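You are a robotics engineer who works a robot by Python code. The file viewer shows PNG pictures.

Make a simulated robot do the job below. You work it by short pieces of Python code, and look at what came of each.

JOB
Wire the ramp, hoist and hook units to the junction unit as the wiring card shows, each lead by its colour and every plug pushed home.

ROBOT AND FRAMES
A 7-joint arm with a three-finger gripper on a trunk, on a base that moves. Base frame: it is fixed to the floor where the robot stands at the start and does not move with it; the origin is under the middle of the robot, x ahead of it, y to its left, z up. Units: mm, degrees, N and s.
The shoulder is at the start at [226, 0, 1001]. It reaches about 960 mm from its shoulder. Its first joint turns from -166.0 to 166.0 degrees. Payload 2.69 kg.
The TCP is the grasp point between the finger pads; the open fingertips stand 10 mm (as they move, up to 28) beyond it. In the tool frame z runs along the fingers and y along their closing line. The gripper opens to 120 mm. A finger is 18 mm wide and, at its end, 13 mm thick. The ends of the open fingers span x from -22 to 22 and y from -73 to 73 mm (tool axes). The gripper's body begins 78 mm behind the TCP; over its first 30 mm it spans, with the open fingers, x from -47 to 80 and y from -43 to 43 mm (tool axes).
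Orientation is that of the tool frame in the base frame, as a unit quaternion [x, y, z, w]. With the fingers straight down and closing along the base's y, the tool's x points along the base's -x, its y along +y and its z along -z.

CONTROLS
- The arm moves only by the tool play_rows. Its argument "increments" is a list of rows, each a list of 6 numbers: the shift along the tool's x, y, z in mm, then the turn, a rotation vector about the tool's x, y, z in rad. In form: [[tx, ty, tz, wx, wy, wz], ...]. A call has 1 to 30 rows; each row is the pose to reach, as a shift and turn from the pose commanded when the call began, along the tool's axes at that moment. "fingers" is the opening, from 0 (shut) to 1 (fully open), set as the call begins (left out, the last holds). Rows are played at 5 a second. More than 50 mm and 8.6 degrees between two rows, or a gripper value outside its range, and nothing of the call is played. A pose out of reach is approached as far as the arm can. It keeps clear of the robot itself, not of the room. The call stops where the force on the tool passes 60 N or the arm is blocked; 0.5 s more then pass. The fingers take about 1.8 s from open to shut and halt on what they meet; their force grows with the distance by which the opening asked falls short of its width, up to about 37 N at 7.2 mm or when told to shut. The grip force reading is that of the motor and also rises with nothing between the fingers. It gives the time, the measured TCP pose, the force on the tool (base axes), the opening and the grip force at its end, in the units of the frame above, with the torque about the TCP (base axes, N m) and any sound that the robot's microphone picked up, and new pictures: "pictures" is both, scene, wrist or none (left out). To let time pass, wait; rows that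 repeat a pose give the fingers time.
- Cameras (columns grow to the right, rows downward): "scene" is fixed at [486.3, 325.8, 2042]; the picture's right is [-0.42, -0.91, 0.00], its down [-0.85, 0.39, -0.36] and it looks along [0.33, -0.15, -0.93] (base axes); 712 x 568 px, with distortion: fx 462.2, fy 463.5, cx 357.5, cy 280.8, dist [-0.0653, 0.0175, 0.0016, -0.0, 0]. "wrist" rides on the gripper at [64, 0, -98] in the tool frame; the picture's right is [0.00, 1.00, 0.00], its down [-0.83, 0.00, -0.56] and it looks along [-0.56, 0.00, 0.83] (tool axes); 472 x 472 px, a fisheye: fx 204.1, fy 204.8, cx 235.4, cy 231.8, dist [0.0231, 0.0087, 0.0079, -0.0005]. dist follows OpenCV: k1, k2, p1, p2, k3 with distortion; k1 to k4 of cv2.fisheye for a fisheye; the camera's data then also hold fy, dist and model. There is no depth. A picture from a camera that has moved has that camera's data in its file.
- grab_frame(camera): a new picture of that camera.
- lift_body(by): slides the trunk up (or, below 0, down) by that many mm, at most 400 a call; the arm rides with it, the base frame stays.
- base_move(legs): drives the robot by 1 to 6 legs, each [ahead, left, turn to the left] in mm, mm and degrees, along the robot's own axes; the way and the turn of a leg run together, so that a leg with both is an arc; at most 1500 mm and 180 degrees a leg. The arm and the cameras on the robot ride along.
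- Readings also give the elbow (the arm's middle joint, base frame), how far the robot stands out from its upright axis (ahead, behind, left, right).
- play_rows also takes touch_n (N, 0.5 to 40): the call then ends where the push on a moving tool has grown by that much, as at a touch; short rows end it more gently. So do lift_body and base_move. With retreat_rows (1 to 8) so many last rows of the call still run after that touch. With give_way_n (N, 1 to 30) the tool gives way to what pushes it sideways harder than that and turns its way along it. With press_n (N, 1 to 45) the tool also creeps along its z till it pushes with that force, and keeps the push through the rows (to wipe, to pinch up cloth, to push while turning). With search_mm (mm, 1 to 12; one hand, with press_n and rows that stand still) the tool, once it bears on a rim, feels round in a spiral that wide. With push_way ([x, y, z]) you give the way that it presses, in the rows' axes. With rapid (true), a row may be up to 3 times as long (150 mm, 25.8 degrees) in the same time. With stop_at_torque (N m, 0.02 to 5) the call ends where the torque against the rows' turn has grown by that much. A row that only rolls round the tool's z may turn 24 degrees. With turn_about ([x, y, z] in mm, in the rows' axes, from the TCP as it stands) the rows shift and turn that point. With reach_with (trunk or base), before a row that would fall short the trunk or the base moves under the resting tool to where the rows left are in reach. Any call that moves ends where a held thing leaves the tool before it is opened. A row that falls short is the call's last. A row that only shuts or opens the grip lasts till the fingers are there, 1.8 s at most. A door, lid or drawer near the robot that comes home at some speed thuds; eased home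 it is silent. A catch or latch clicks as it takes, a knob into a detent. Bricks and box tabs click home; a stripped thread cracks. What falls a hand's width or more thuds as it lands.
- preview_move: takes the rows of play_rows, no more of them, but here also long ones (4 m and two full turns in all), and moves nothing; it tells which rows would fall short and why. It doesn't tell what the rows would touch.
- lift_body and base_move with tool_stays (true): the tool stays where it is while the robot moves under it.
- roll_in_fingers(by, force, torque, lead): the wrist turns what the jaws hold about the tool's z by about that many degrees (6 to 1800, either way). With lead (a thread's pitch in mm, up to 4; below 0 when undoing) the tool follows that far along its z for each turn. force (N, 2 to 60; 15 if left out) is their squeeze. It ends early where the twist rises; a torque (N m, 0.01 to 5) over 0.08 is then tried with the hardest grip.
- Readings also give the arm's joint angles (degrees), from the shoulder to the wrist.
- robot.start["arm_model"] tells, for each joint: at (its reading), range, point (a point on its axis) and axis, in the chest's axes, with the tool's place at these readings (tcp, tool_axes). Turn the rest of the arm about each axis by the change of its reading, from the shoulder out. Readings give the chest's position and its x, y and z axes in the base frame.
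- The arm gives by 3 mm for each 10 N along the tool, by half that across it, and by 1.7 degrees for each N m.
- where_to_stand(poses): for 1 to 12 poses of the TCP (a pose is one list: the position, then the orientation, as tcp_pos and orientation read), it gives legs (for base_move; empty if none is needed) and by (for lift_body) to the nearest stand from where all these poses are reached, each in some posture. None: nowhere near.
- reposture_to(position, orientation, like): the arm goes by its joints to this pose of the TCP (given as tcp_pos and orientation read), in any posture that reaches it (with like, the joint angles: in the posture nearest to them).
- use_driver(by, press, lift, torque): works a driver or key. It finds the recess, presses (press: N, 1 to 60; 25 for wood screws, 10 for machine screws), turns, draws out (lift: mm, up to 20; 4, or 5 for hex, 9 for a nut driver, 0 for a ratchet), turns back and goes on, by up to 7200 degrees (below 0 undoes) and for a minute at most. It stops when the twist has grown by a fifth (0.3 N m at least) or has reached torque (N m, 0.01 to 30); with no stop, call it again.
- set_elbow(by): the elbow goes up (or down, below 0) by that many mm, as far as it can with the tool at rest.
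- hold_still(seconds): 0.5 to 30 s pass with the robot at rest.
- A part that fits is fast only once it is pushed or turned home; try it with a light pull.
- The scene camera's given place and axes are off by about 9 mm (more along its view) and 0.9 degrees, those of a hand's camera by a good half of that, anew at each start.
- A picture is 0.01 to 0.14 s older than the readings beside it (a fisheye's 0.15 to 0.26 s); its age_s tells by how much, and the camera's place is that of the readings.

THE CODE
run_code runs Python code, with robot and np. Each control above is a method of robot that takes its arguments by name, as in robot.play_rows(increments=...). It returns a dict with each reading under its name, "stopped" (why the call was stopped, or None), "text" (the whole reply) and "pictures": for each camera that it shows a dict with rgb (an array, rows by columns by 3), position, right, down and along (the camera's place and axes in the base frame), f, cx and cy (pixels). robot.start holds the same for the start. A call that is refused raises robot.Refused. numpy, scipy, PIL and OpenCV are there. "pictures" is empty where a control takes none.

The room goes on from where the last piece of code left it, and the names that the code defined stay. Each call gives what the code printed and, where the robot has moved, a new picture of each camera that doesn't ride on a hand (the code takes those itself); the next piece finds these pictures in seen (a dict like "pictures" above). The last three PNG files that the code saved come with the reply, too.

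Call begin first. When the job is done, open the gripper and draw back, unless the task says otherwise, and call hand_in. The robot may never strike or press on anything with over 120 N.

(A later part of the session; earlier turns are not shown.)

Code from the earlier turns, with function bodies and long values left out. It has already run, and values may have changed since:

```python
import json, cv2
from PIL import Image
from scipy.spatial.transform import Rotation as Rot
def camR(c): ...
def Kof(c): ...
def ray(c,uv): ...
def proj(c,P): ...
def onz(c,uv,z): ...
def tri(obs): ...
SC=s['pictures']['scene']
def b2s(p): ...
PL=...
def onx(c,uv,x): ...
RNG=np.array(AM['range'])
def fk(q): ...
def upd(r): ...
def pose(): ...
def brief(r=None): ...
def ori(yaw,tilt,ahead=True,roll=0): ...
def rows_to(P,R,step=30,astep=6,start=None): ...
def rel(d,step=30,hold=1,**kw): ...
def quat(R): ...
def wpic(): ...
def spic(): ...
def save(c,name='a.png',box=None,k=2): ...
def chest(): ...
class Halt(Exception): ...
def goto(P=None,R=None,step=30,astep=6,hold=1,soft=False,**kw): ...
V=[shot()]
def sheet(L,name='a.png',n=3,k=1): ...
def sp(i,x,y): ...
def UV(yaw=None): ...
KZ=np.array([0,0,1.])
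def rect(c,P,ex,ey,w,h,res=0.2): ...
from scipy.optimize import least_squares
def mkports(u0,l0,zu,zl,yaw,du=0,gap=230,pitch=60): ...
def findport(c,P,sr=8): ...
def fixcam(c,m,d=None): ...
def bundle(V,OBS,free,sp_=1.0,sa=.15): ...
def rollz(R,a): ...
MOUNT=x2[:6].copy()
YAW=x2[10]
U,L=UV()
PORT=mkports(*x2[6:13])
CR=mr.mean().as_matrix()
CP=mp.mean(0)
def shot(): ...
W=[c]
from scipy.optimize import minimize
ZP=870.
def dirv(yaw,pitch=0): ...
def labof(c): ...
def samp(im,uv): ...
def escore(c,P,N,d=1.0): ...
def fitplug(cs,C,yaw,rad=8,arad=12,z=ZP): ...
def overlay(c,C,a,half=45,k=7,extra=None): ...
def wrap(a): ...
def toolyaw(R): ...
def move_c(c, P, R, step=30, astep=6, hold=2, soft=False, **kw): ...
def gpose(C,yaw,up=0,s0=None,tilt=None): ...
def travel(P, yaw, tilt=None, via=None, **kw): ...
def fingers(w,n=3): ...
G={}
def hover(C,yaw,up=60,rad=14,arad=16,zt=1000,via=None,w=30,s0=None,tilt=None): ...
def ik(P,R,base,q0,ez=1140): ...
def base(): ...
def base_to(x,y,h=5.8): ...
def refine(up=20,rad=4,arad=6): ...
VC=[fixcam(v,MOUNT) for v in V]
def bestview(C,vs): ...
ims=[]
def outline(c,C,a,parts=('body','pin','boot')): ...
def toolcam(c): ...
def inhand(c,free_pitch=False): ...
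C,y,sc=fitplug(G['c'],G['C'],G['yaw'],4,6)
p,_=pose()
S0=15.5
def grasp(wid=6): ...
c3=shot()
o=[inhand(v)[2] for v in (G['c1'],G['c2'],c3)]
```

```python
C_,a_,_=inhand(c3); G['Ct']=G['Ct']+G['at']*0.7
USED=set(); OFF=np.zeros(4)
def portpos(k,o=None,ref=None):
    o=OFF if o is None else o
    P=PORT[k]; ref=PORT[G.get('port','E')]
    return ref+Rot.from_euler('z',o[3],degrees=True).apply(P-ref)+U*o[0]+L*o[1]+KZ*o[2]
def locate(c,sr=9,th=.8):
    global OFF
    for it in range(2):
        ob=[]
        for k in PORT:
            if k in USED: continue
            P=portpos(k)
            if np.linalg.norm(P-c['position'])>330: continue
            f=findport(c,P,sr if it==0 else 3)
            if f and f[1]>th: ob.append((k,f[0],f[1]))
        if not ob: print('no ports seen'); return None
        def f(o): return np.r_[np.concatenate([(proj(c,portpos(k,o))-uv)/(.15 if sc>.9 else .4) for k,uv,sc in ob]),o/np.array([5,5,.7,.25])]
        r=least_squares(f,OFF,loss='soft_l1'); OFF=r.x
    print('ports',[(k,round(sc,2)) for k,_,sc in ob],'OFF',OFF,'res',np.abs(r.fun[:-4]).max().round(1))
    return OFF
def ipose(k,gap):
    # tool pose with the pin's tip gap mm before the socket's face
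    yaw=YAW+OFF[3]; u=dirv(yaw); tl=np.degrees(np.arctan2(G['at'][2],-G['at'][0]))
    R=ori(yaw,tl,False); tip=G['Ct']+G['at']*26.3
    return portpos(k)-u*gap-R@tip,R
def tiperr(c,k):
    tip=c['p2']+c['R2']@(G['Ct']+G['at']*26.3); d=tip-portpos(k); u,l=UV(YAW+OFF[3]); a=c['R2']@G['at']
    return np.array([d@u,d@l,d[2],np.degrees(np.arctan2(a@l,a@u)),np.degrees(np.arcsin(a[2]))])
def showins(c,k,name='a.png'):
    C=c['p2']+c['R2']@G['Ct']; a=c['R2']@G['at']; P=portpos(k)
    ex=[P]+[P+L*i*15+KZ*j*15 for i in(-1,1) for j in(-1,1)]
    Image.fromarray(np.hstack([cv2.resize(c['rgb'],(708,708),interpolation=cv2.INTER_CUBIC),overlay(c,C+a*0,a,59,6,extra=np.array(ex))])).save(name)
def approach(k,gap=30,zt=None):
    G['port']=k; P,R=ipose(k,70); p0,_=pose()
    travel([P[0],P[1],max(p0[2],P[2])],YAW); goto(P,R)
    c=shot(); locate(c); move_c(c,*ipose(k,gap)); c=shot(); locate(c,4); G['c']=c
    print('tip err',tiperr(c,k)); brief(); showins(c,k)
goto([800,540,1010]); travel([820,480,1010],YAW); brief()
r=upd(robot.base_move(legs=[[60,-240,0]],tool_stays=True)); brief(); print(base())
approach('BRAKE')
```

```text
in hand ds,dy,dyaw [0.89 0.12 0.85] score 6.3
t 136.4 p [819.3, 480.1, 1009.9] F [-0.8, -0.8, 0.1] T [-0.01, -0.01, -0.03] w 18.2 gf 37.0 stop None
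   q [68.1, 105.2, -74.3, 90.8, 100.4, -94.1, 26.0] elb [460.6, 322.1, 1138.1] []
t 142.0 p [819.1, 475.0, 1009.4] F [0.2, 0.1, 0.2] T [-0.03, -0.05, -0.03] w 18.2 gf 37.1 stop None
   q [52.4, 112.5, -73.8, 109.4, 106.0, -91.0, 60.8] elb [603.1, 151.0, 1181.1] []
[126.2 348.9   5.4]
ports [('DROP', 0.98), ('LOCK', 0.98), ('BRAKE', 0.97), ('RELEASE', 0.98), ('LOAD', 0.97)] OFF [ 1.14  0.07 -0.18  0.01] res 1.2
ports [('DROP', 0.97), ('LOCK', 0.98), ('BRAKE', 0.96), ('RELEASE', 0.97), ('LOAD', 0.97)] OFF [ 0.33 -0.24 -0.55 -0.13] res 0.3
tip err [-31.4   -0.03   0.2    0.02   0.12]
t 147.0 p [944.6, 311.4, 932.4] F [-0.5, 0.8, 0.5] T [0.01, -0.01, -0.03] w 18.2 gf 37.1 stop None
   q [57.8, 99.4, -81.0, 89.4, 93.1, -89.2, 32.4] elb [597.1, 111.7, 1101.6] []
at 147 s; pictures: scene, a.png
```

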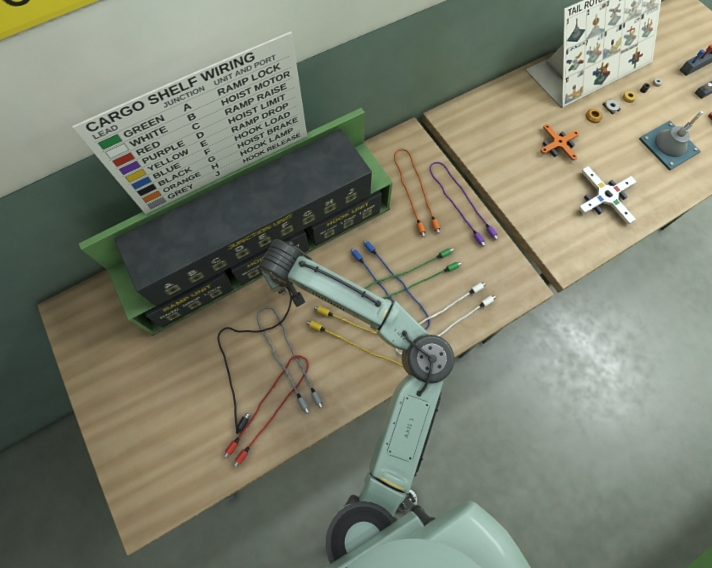

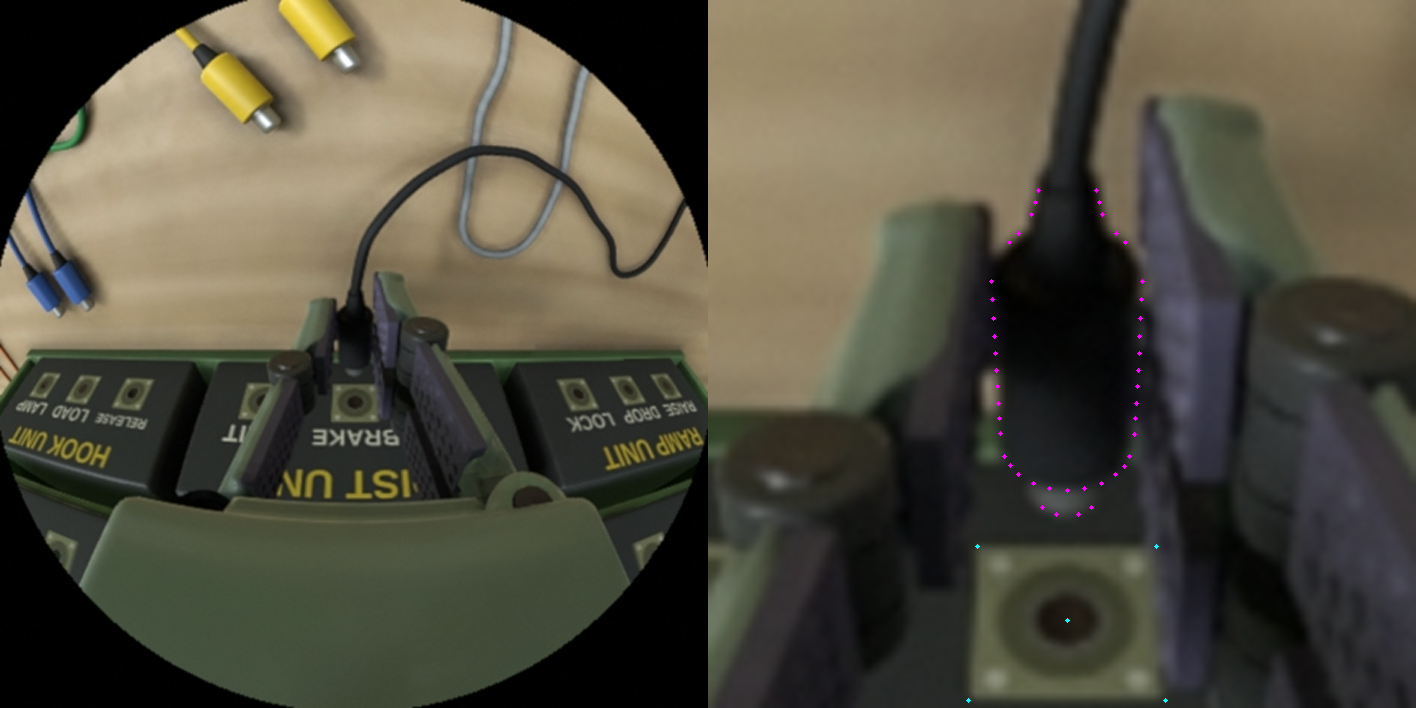

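```python
k='BRAKE'
def closein(k,gap=6):
    move_c(G['c'],*ipose(k,gap),step=5,touch_n=4); c=shot(); locate(c,3,.85); G['c']=c
    e=tiperr(c,k); print('tip err',e); return e
def push(k,dist,touch=6,step=.7,lat=(0,0),**kw):
    R=pose()[1]; u,l=UV(YAW+OFF[3]); n=min(27,int(np.ceil(abs(dist)/step)))
    o=l*lat[0]+KZ*lat[1]
    rows=[list(map(float,np.r_[R.T@(o+u*dist*i/n),0,0,0])) for i in ([0,0] if any(lat) else [])+list(range(1,n+1))+[n]]
    r=upd(robot.play_rows(increments=rows,touch_n=touch,**kw))
    F=np.array(r['ft_force']); print('push F(u,l,z)',np.array([F@u,F@l,F[2]]),'|',[x for x in r['text'].split('\n')[14:] if not x.startswith('chest')])
    return r
e=closein(k)
r=push(k,-e[0]+10,touch=5,lat=(-e[1],-e[2])); c=shot(); print(tiperr(c,k)); brief(); showins(c,k)
```

```text
ports [('DROP', 0.97), ('LOCK', 0.97), ('RELEASE', 0.98), ('LOAD', 0.96)] OFF [ 1.61  0.83  0.43 -0.02] res 0.3
tip err [-6.1  -0.71  0.99  0.04  0.25]
push F(u,l,z) [ 1.19  1.79 -2.4 ] | ["stopped in row 19: the force on the tool changed by as much as was asked; the commanded pose now lies on the row's line, as far along as the tool got"]
[ 3.52 -0.34  0.38  0.27  0.06]
t 154.0 p [981.5, 316.0, 932.4] F [2.2, 3.4, -3.8] T [0.05, 0.1, 0.15] w 18.2 gf 36.7 stop None
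   q [52.3, 99.0, -82.0, 80.3, 92.3, -89.1, 28.4] elb [620.3, 135.0, 1100.0] []
at 154 s; pictures: scene, a.png
```

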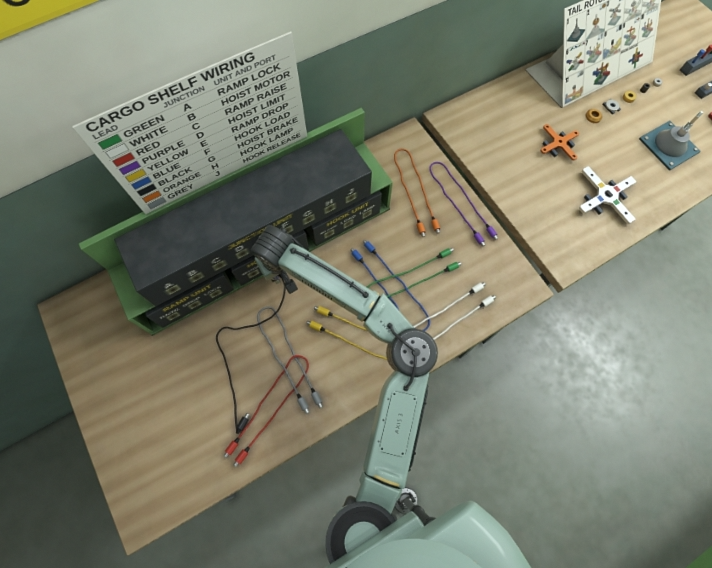

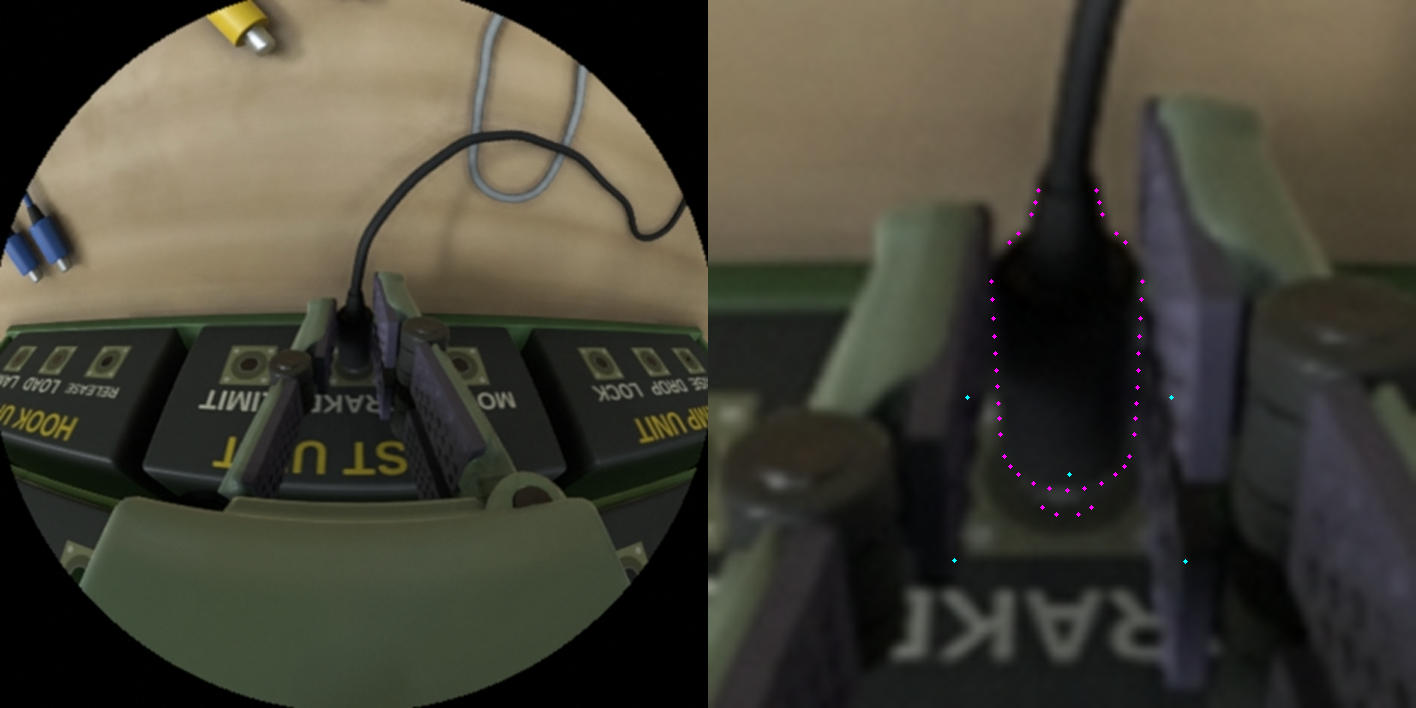

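```python
def nudge(d,n=3,**kw):
    R=pose()[1]; u,l=UV(YAW+OFF[3]); v=R.T@(u*d[0]+l*d[1]+KZ*d[2])
    r=upd(robot.play_rows(increments=[list(map(float,np.r_[v,0,0,0]))]*n,**kw))
    F=np.array(r['ft_force']); F=np.array([F@u,F@l,F[2]])
    p,R=pose(); tip=p+R@(G['Ct']+G['at']*26.3)-portpos(G['port'])
    ex=[x for x in r['text'].split('\n')[14:] if not x.startswith('chest')]
    print('tip',np.array([tip@u,tip@l,tip[2]]),'F',F,'T',r['wrist_torque'],'gf',r['grasp_force'],ex)
    return F,tip@u,r
F,d,r=nudge([0,.5,-.6])
for i in range(14):
    F,d,r=nudge([1,np.clip(F[1]*.08,-.3,.3),np.clip(F[2]*.08,-.3,.3)])
    if F[0]<-22: break
c=shot(); print(tiperr(c,k)); showins(c,k)
```

```text
tip [ 4.23 -0.62  0.97] F [ 2.3   0.87 -1.9 ] T [0.01, 0.03, 0.04] gf 36.5 []
tip [ 4.28 -0.63  0.99] F [-0.05  0.51 -2.3 ] T [0.04, 0.1, 0.02] gf 36.7 []
tip [ 4.28 -0.7   0.92] F [-2.45  0.65 -2.2 ] T [0.01, 0.13, -0.01] gf 36.8 []
tip [ 4.54 -0.15  0.85] F [-5.09  0.31 -2.3 ] T [-0.01, 0.22, -0.01] gf 37.7 []
tip [ 4.85 -0.08  0.95] F [-5.8   0.28 -2.1 ] T [-0.04, 0.23, -0.01] gf 36.9 []
tip [ 4.99 -0.09  0.93] F [-7.18  0.52 -1.2 ] T [-0.01, 0.18, 0.01] gf 36.9 []
tip [ 5.19 -0.38  0.26] F [-10.37  -1.16  -1.2 ] T [-0.02, 0.25, -0.04] gf 36.8 []
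tip [ 5.5  -0.31  0.26] F [-10.46  -0.05  -0.1 ] T [-0.02, 0.28, 0.01] gf 36.3 []
tip [ 5.07 -1.17  0.28] F [-12.12   0.42  -0.9 ] T [-0.02, 0.33, 0.01] gf 36.7 []
tip [ 7.63  0.01 -1.07] F [-10.68  -0.23  -0.7 ] T [-0.02, 0.28, 0.04] gf 37.3 []
tip [9.69 0.05 0.15] F [-10.15   1.02  -2.  ] T [-0.03, 0.27, 0.03] gf 37.0 ['heard: snap']
tip [10.86 -1.79  0.56] F [-11.19   1.63  -1.5 ] T [0.0, 0.29, 0.06] gf 36.6 []
tip [10.93 -1.86  0.58] F [-14.69  -0.13  -1.7 ] T [0.01, 0.34, 0.05] gf 36.2 []
tip [10.93 -1.78  0.58] F [-18.09   1.02   0.6 ] T [-0.01, 0.32, 0.06] gf 37.0 []
tip [10.88 -1.84  0.42] F [-18.77  -1.72  -0.6 ] T [-0.03, 0.41, 0.02] gf 36.8 []
[10.06 -0.02 -0.25  0.02 -0.93]
at 166 s; pictures: scene, a.png
```

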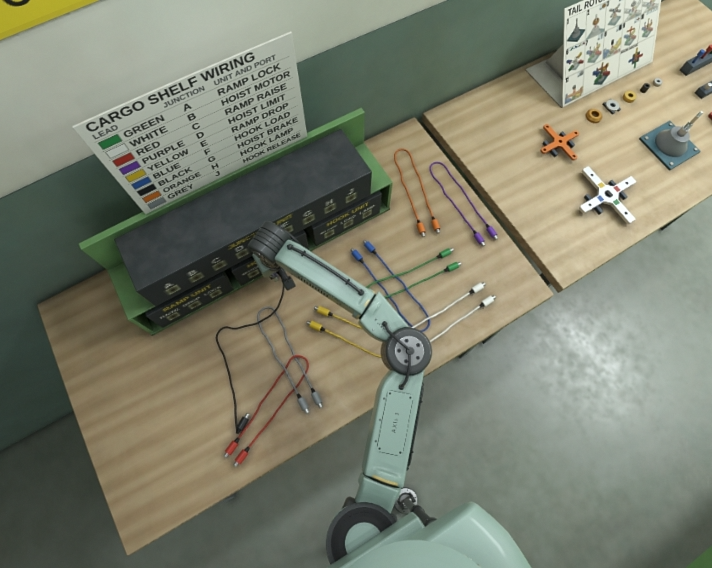

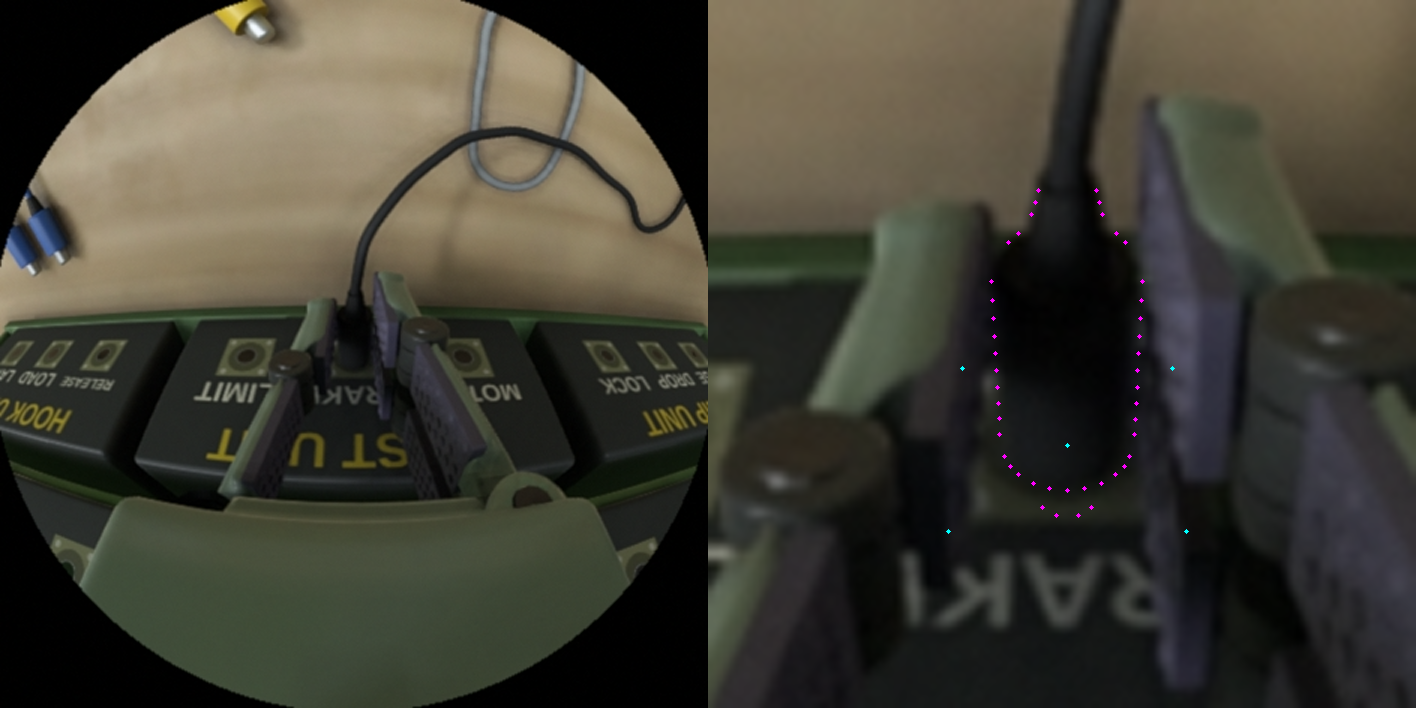

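```python
F,d,r=nudge([-3,0,0])
for i in range(8):
    F,d,r=nudge([-1,0,0])
    if F[0]>2.0: break
F,d,r=nudge([.7,0,0])
def release():
    fingers(29,4); brief()
    u=dirv(YAW); rel(-u*4+KZ*25,step=8,touch_n=6); rel(-u*35+KZ*25,step=15)
    USED.add(G['port'])
release()
c=shot(); locate(c); C=portpos(k)-U*15.5
Image.fromarray(np.hstack([cv2.resize(c['rgb'],(708,708),interpolation=cv2.INTER_CUBIC),overlay(c,C,U,44,8)[:708,:704].repeat(1,0) if False else overlay(c,C,U,59,6)])).save('a.png')
```

```text
tip [10.91 -1.91  0.44] F [-9.37 -1.26  0.7 ] T [-0.02, 0.21, 0.03] gf 37.0 []
tip [10.87 -1.8   0.43] F [-6.14 -1.09 -1.4 ] T [0.0, 0.15, -0.01] gf 37.3 []
tip [10.95 -1.86  0.5 ] F [-3.77 -0.52 -0.6 ] T [-0.01, 0.11, -0.06] gf 36.8 []
tip [10.41 -1.09  0.47] F [-0.18 -0.79  2.8 ] T [0.0, -0.13, -0.03] gf 36.8 []
tip [10.49 -1.17  0.52] F [ 2.47 -1.46  3.3 ] T [-0.01, -0.17, -0.05] gf 37.4 []
tip [10.45 -1.09  0.53] F [-0.8  -0.92  3.9 ] T [0.01, -0.11, -0.06] gf 36.8 []
t 171.4 p [988.1, 316.6, 928.9] F [-0.6, 0.3, 0.4] T [0.02, -0.03, 0.0] w 28.7 gf 0.0 stop None
   q [51.3, 98.4, -81.9, 78.7, 91.5, -89.2, 28.0] elb [628.5, 141.9, 1096.8] []
ports [('DROP', 0.97), ('LOCK', 0.97), ('RELEASE', 0.96), ('LOAD', 0.95)] OFF [-0.88 -0.8  -0.42  0.04] res 0.4
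at 174 s; pictures: scene, a.png
```

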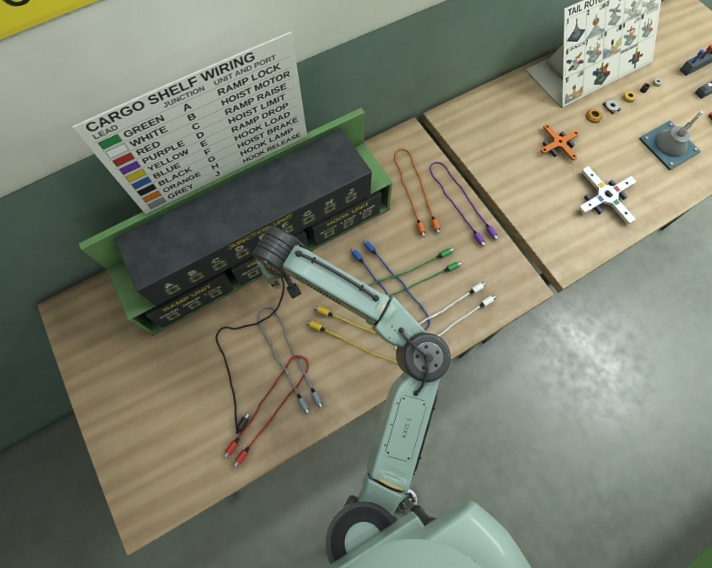

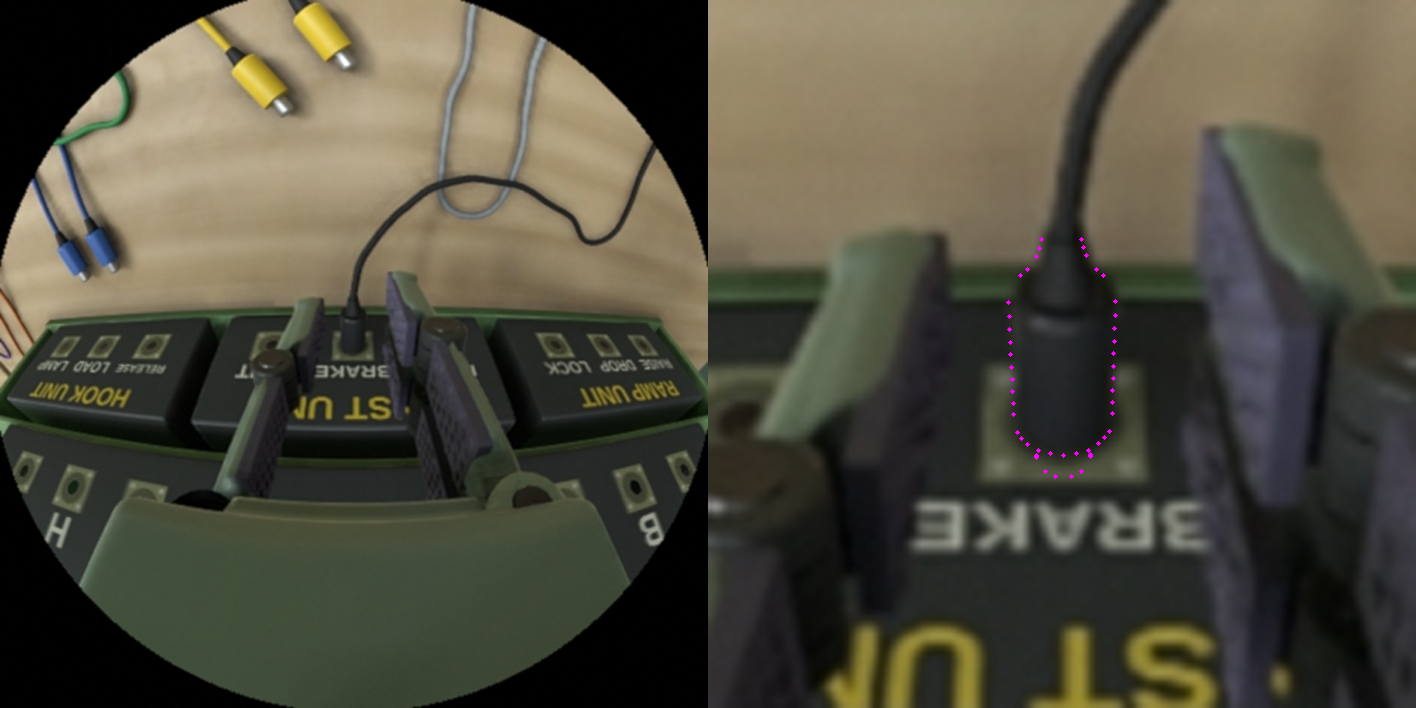

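```python
e1=np.array([852.2,250,870])-onz(SC,b2s(PL['yellow'][0][0]),870); e2=np.array([806,549,870])-onz(SC,b2s(PL['black'][0][0]),870); print(e1,e2)
SOFF=(e1+e2)/2
def s2w(uv): return onz(SC,uv,870)+SOFF
def topview(name='b.png',sc=None,res=.8):
    # scene picture rectified to the table; x up, y to the left
    sc=sc or spic(); x0,x1,y0,y1=520,1200,-400,900
    im=rect(sc,np.array([(x0+x1)/2,(y0+y1)/2,870])-SOFF,np.array([0,-1.,0]),np.array([-1.,0,0]),y1-y0,x1-x0,res).copy()
    for x in range(600,x1,100):
        r_=int((x1-x)/res); cv2.putText(im,str(x),(2,r_+5),0,.5,(255,255,255),1)
        for y in range(-300,y1,100): cv2.drawMarker(im,(int((y1-y)/res),r_),(0,255,255),cv2.MARKER_CROSS,7,1)
    for y in range(-300,y1,100): cv2.putText(im,str(y),(int((y1-y)/res)-15,im.shape[0]-5),0,.5,(255,255,255),1)
    Image.fromarray(im).save(name)
def margin(P,R,b,ez=1150):
    yaw=toolyaw(R); sh=np.array([b[0]+222,b[1]+23]); d=np.array(P[:2])-sh; az=np.degrees(np.arctan2(d[1],d[0]))
    q,e=ik(P,R,b,np.array([50-az,105,-85,85,100,-90,wrap(az+40-yaw)]),ez)
    return (min(np.minimum(q-RNG[:,0],RNG[:,1]-q)[[0,2,3,4,5,6]].min(),q[3]-35) if e<1 else -99),q
def insert(k):
    e=closein(k,6)
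    if np.hypot(e[1],e[2])>2.5: e=closein(k,6)
    r=push(k,-e[0]+3.5,touch=6,lat=(-e[1],-e[2]+.2))
    F,d,r=nudge([0,0,0]); snap=False
    for i in range(24):
        F,d,r=nudge([1.2,np.clip(F[1]*.1,-.4,.4),np.clip(F[2]*.1,-.4,.4)])
        snap|='snap' in r['text']
        if d<2.2 and F[0]<-7: raise Halt('on the rim')
        if F[0]<-(19 if snap else 24): break
    c=shot(); print('seated',tiperr(c,k),'snap',snap); showins(c,k)
    if not snap: raise Halt('no snap')
    d0=d; F,d,r=nudge([F[0]/3.2+1,0,0])
    for i in range(6):
        F,d,r=nudge([-1,0,0])
        if F[0]>2.0: break
    if d0-d>1.8: raise Halt('came out')
    F,d,r=nudge([.7,0,0])
    release(); c=shot(); locate(c); C=portpos(k)-U*15.5
    Image.fromarray(np.hstack([cv2.resize(c['rgb'],(708,708),interpolation=cv2.INTER_CUBIC),overlay(c,C,U,59,6)])).save('a.png')
def pick():
    refine(); grasp(); rel([0,0,30],step=10); c3=shot(); brief()
    o=[inhand(v) for v in (G['c1'],c3)]
    ds=np.mean([(x[0]-G['Ct'])@G['at'] for x in o]); G['Ct']=G['Ct']+G['at']*ds
    sheet([o[0][2],o[1][2],cv2.resize(c3['rgb'],(480,480))],'c.png')
for nm,v in PL.items(): print(nm,[s2w(b2s(x[0]))[:2] for x in v])
print(margin(*gpose([603,574],125,100),base()),margin(*gpose([603,574],125,0),base()),margin(PORT['RAISE']-U*31+KZ*23,ori(YAW,12,False),base()))
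hover(s2w(b2s(PL['red'][1][0])),124)
```

```text
[-8.08 -3.25  0.  ] [-6.07 -3.2   0.  ]
black [array([804.99, 548.98]), array([768.25, 573.31])]
red [array([641.52, 594.08]), array([601.34, 573.43])]
grey [array([655.71, 389.92]), array([654.5 , 354.19])]
yellow [array([853.21, 250.02]), array([823.7 , 284.88])]
blue [array([960.45, 101.5 ]), array([969.73,  59.25])]
green [array([ 863.84, -127.26]), array([ 818.46, -126.52])]
white [array([ 735.12, -156.52]), array([ 691.17, -163.87])]
orange [array([ 961.59, -101.25]), array([ 954.94, -144.11])]
purple [array([ 864.33, -236.32]), array([ 867.22, -279.95])]
(np.float64(18.911529788293507), array([ 47.44, 106.31, -64.07, 128.09, 125.56, -88.92, -32.37])) (np.float64(11.825936193943619), array([ 49.28, 107.85, -80.43, 135.17, 116.09, -73.95, -34.54])) (np.float64(32.456711724634985), array([ 20.78, 109.37, -95.98,  73.5 , 100.82, -82.54,  51.94]))
plug [601.18 571.55 870.  ] 119.1 6.6
t 181.7 p [610.2, 561.7, 951.8] F [-0.5, -0.1, 0.3] T [-0.02, 0.01, 0.0] w 29.7 gf 0.0 stop None
   q [42.8, 92.6, -64.3, 132.9, 115.1, -95.8, -23.7] elb [658.7, 179.1, 1068.4] []
at 182 s; pictures: scene, a.png
```

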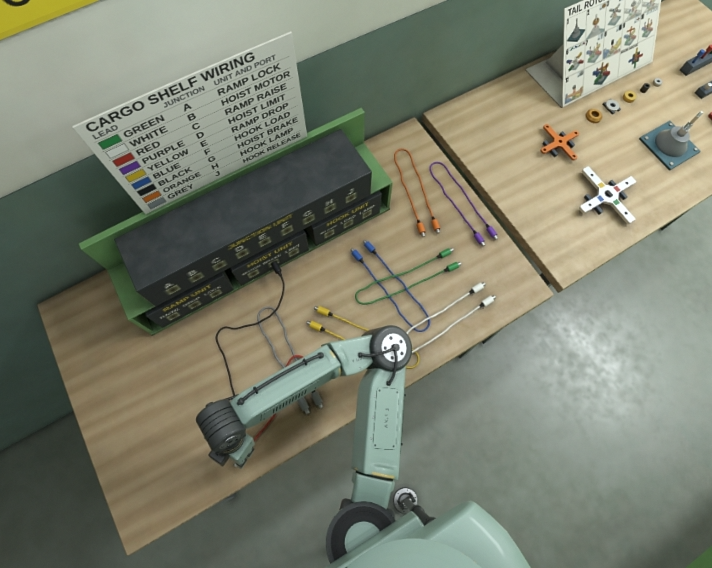

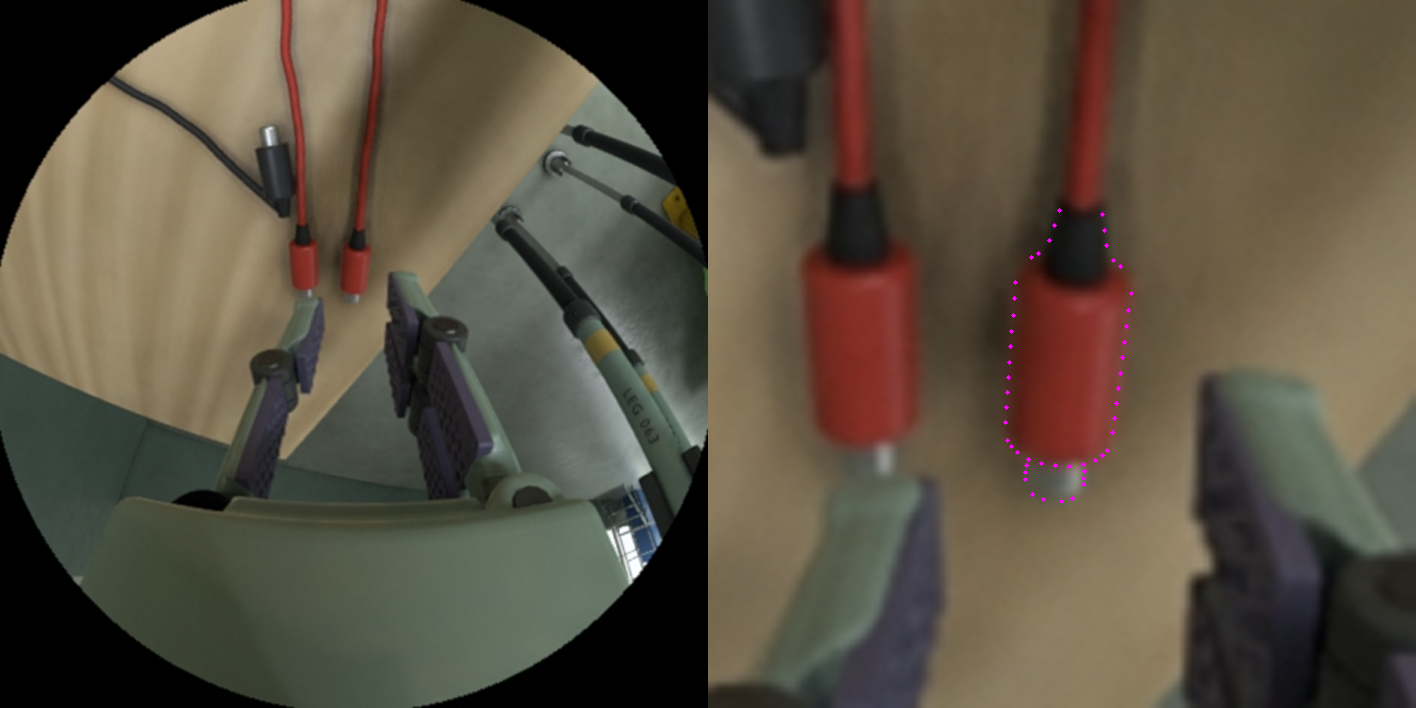

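```python
fingers(26); pick()
p,_=pose(); goto([p[0]+20,p[1],1010]); travel([800,600,1010],YAW); brief()
approach('RAISE')
```

```text
plug [602.26 570.53 870.  ] 119.2 5.2
t 183.9 p [609.6, 557.9, 908.8] F [-0.1, -0.6, -0.6] T [0.0, 0.03, 0.0] w 25.7 gf 0.0 stop None
   q [45.3, 90.8, -69.2, 136.6, 109.9, -92.2, -19.7] elb [653.5, 168.3, 1044.5] []
t 187.0 p [610.4, 556.8, 891.7] F [-0.8, 0.0, 0.6] T [0.03, 0.0, -0.05] w 25.7 gf 0.1 stop stopped in row 13: the force on the tool changed by as much as was asked; the commanded pose now lies on the row's line, as far along as the tool got
   q [46.1, 89.1, -71.7, 137.3, 107.3, -91.7, -20.4] elb [651.1, 165.8, 1032.0] []
t 189.5 p [611.9, 554.7, 895.2] F [-1.1, 0.0, 0.2] T [0.0, 0.04, 0.01] w 18.0 gf 36.7 stop None
   q [46.0, 89.3, -71.3, 137.2, 107.5, -91.8, -20.4] elb [652.2, 161.8, 1035.1] []
z at grasp 893.0 expected 891.6 Ct [-10.54   0.    25.03] at [-0.98  0.    0.21]
t 191.8 p [612.4, 556.3, 926.1] F [0.5, -0.4, 0.0] T [-0.04, -0.01, -0.01] w 18.0 gf 36.9 stop None
   q [45.0, 91.2, -66.7, 135.4, 112.0, -93.9, -19.9] elb [655.8, 167.9, 1049.9] []
in hand ds,dy,dyaw [ 1.42 -0.27 -0.1 ] score 5.2
in hand ds,dy,dyaw [ 1.72 -0.02  0.27] score 5.8
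t 197.7 p [800.7, 597.6, 1008.6] F [-0.2, 0.4, -1.1] T [-0.02, 0.01, 0.05] w 18.0 gf 36.5 stop None
   q [32.7, 110.7, -74.3, 103.3, 102.7, -96.1, 74.0] elb [666.8, 249.3, 1164.2] []
ports [('RAISE', 0.98), ('LOCK', 0.98), ('MOTOR', 0.98)] OFF [ 1.12  0.19  0.24 -0.21] res 0.7
ports [('RAISE', 0.94), ('LOCK', 0.98), ('MOTOR', 0.97)] OFF [ 1.68  0.45 -1.46 -0.21] res 0.9
tip err [-30.7   -1.61  -0.11  -0.02  -0.28]
t 202.2 p [916.6, 598.6, 930.9] F [1.2, -0.6, -0.6] T [-0.08, 0.02, -0.03] w 18.0 gf 37.0 stop None
   q [26.2, 103.4, -84.6, 85.5, 92.9, -90.4, 60.0] elb [695.3, 281.8, 1113.0] []
at 202 s; pictures: scene, c.png, a.png
```

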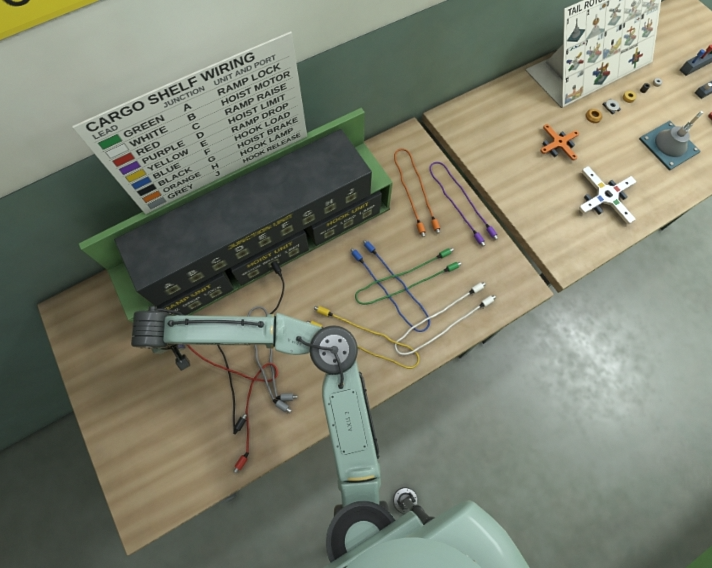

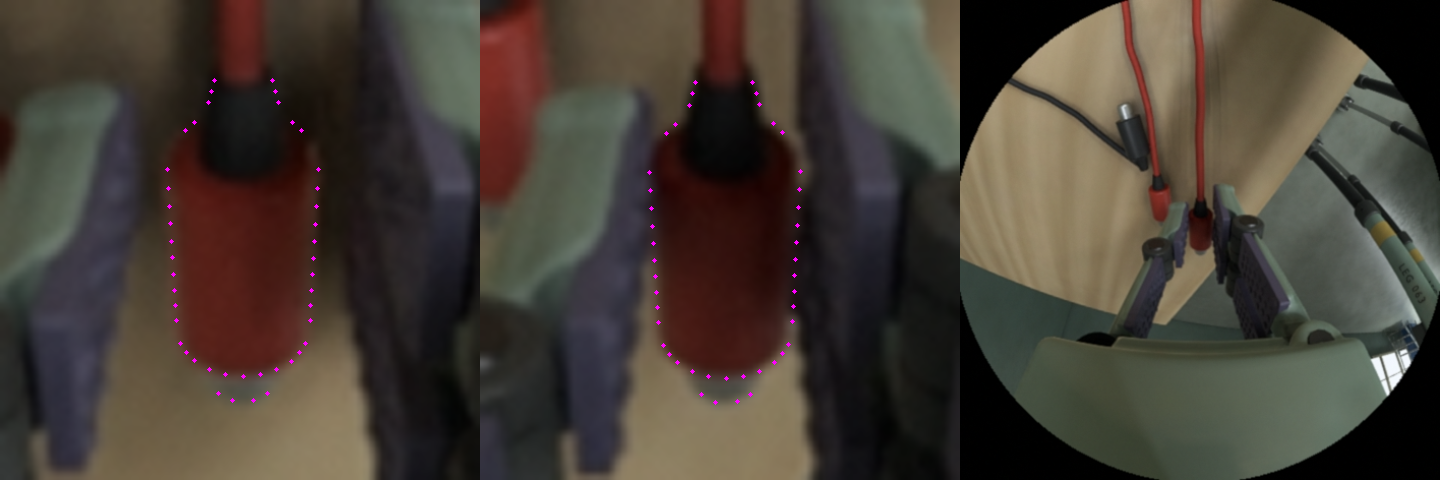

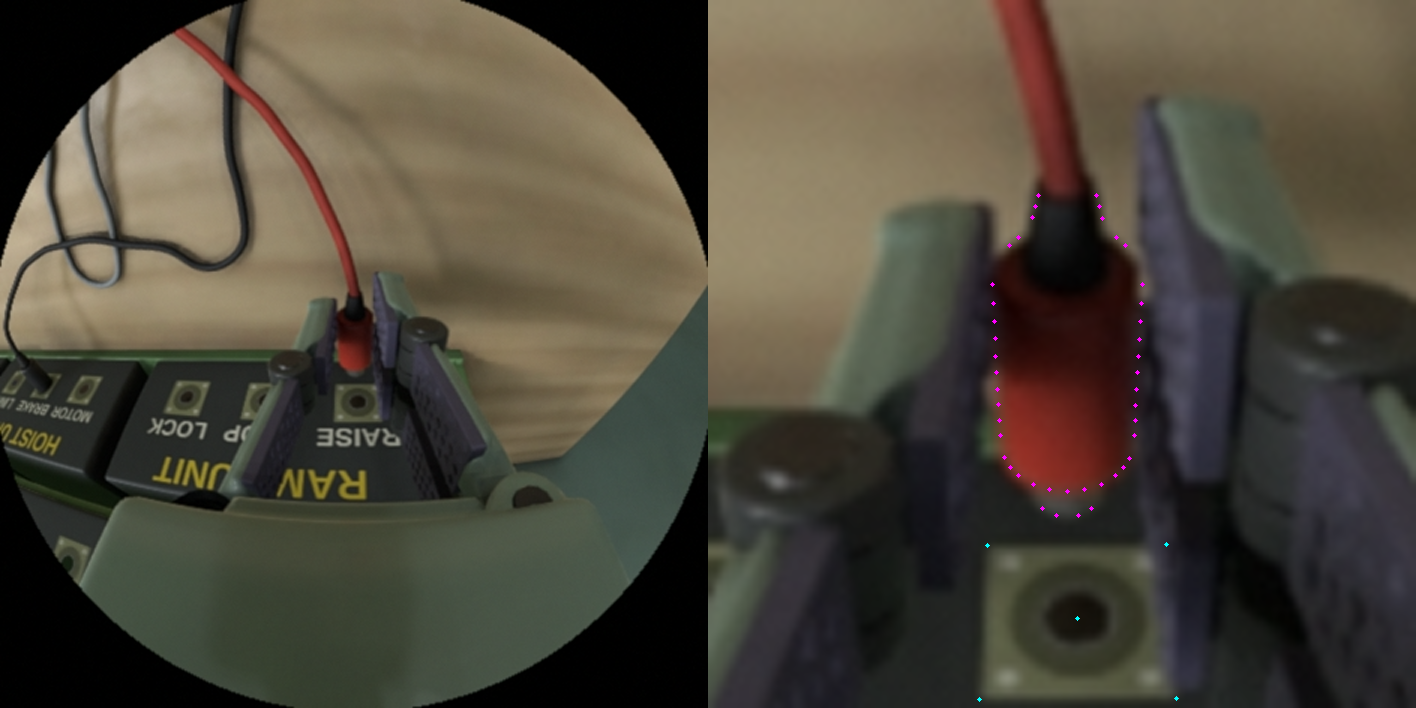

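```python
insert('RAISE')
travel([850,200,1030],YAW); topview()
```

```text
ports [('LOCK', 0.97), ('MOTOR', 0.95)] OFF [-0.09 -0.5  -0.26 -0.09] res 0.4
tip err [-5.18  0.79 -0.12 -0.13  0.13]
push F(u,l,z) [-4.99 -0.71  0.3 ] | []
tip [3.95 0.76 0.8 ] F [-4.71 -0.84  0.4 ] T [-0.02, 0.07, 0.03] gf 36.8 []
tip [ 5.33  0.48 -0.09] F [-3.32 -1.08 -0.2 ] T [-0.02, 0.09, -0.01] gf 36.9 []
tip [ 6.92 -0.24 -0.09] F [-6.02  0.1  -0.7 ] T [-0.01, 0.15, 0.01] gf 36.3 []
tip [ 7.39 -0.17 -0.18] F [-7.01 -0.81  0.  ] T [-0.06, 0.17, -0.05] gf 36.2 []
tip [ 6.76 -0.22  0.26] F [-9.07 -1.31 -1.7 ] T [-0.06, 0.29, -0.03] gf 36.8 []
tip [6.26 0.46 0.27] F [-11.57  -0.15  -0.2 ] T [-0.02, 0.26, -0.02] gf 36.9 []
tip [6.46 0.44 0.27] F [-11.84  -0.83  -0.2 ] T [-0.06, 0.32, 0.01] gf 36.8 []
tip [ 9.8   0.61 -0.13] F [-9.4  -1.57 -1.1 ] T [-0.06, 0.22, -0.04] gf 36.7 []
tip [10.51  0.24 -0.64] F [-9.26 -1.19 -0.3 ] T [-0.05, 0.24, -0.02] gf 37.4 ['heard: snap']
tip [12.26 -0.94  1.37] F [-12.54  -0.76  -0.1 ] T [-0.04, 0.29, -0.05] gf 36.8 []
tip [12.21 -0.94  1.39] F [-15.67  -0.95  -0.2 ] T [-0.06, 0.28, -0.05] gf 37.3 []
tip [12.43 -0.68  1.29] F [-19.6   -3.07   0.7 ] T [-0.05, 0.34, -0.09] gf 36.8 []
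seated [12.19  0.93 -0.13 -0.08 -0.88] snap True
tip [12.49 -0.81  1.31] F [-4.59  1.36  0.6 ] T [-0.02, 0.15, 0.03] gf 37.0 []
tip [12.59  0.47  1.19] F [ 0.58  2.76 -0.2 ] T [0.05, 0.03, 0.12] gf 37.4 []
tip [12.45  0.4   1.19] F [ 1.59  2.86 -0.2 ] T [0.01, -0.01, 0.11] gf 36.5 []
tip [12.39  0.46  1.18] F [ 4.08  3.61 -0.7 ] T [0.03, -0.07, 0.15] gf 37.3 []
tip [12.4  0.4  1.1] F [ 1.92  2.12 -1.1 ] T [0.08, 0.03, 0.14] gf 37.2 []
t 221.5 p [956.6, 603.5, 931.1] F [0.6, 0.0, 0.7] T [-0.05, 0.02, -0.03] w 28.4 gf 0.1 stop None
   q [21.9, 102.1, -85.6, 75.5, 91.0, -90.0, 54.2] elb [702.7, 305.5, 1109.7] []
ports [('D', 0.97), ('LOCK', 0.97), ('MOTOR', 0.97)] OFF [-0.14 -0.46  0.    0.18] res 1.7
at 228 s; pictures: scene, a.png, b.png
```

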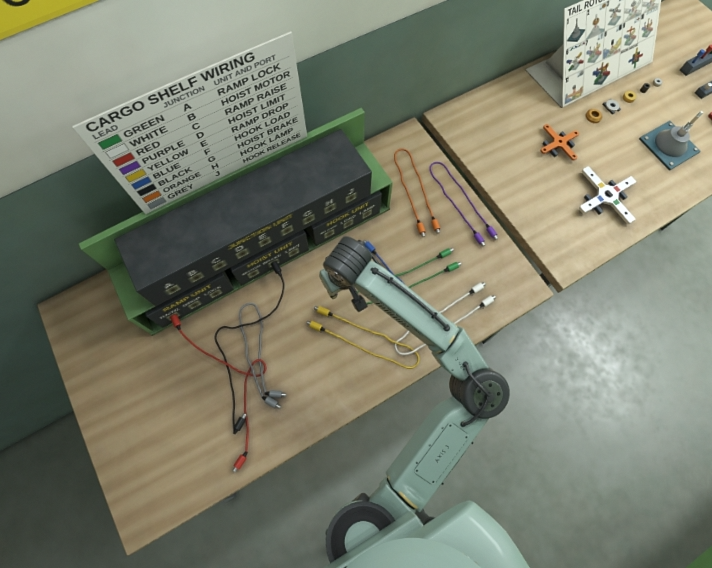

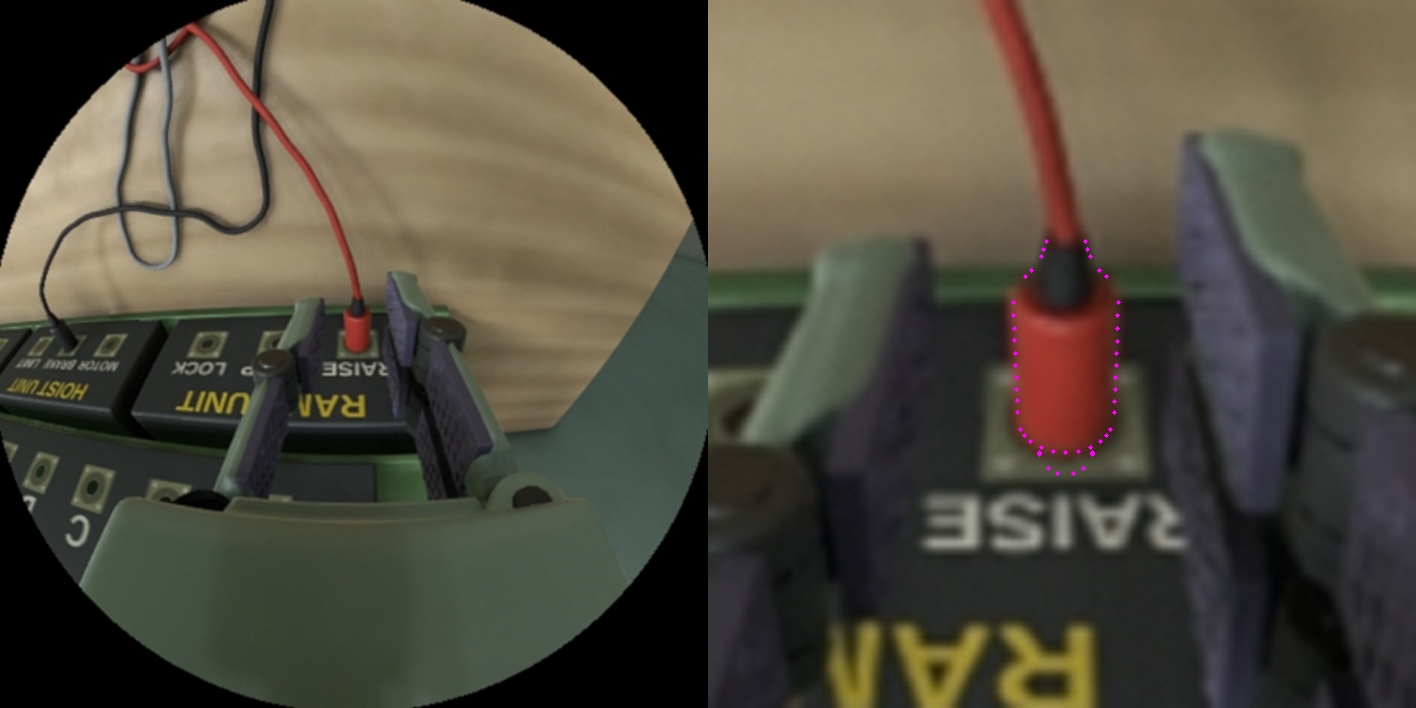

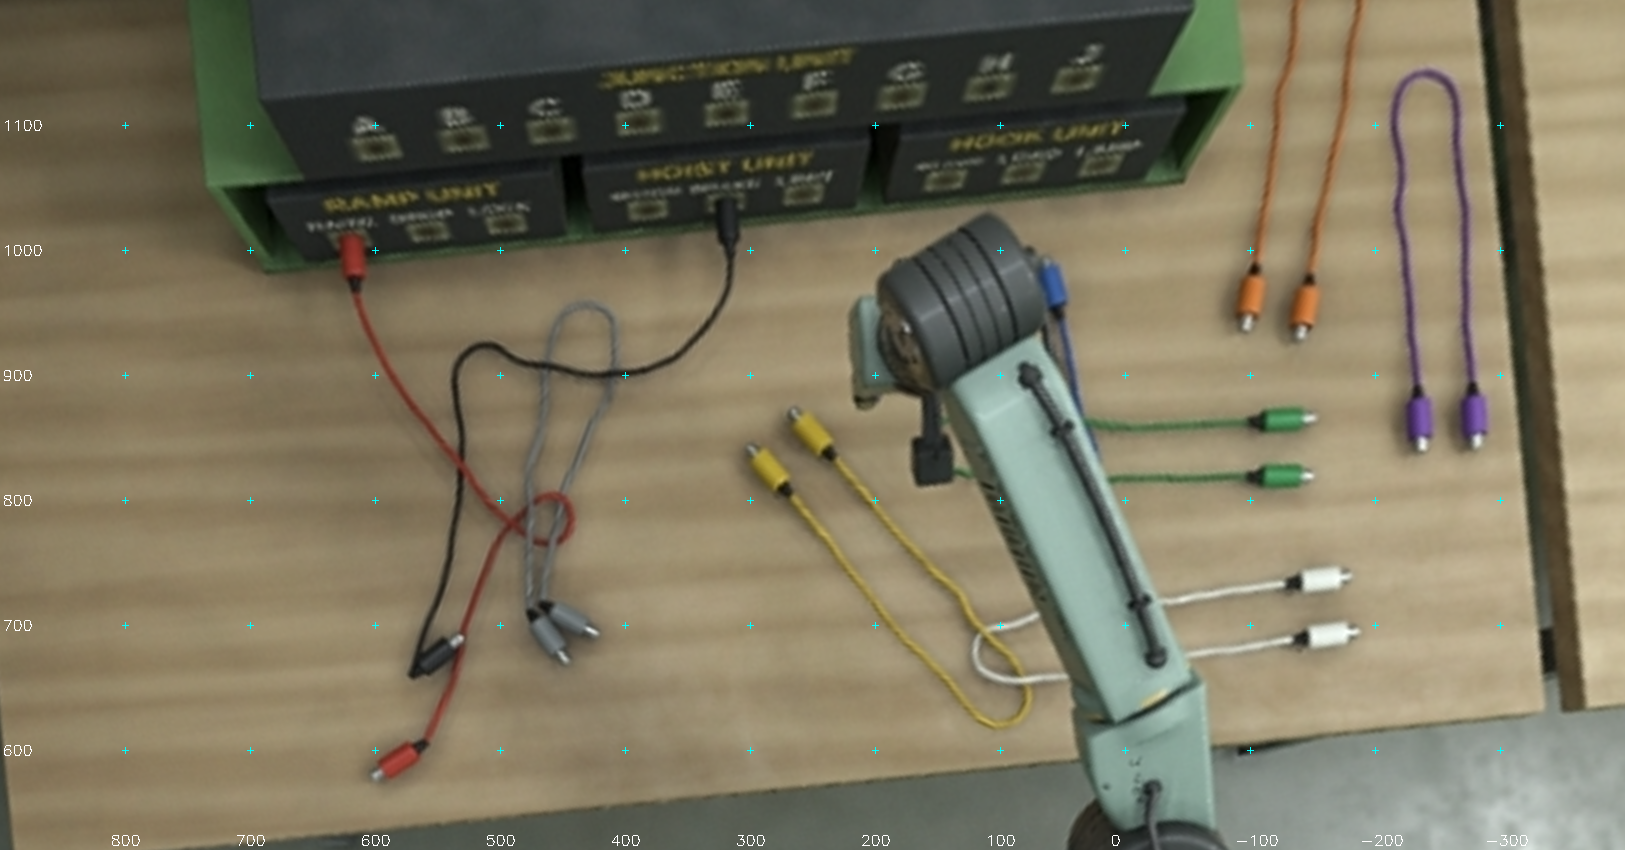

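```python
def lookat(x,y,name='a.png',z=1000,w=360,h=330,res=.3,tilt=-5):
    p0,_=pose()
    if p0[2]<z-5: goto([p0[0],p0[1],z])
    travel([x+20,y,z],YAW,tilt=tilt,fingers=1); c=shot()
    im=rect(c,[x,y,865.],np.array([0,-1.,0]),np.array([-1.,0,0]),w,h,res).copy()
    for X in range(int((x-h/2)//50+1)*50,int(x+h/2),50):
        cv2.putText(im,str(X),(2,int((x+h/2-X)/res)+5),0,.5,(255,255,255),1)
        for Y in range(int((y-w/2)//50+1)*50,int(y+w/2),50):
            cv2.drawMarker(im,(int((y+w/2-Y)/res),int((x+h/2-X)/res)),(0,255,255),cv2.MARKER_CROSS,7,1)
            cv2.putText(im,str(Y),(int((y+w/2-Y)/res)-15,im.shape[0]-5),0,.5,(255,255,255),1)
    Image.fromarray(im).save(name); return c
cA=lookat(760,90,'b.png',z=980); cB=lookat(760,480,'a.png',z=960,w=300,h=300,res=.28)
```

```text
at 234 s; pictures: scene, b.png, a.png
```

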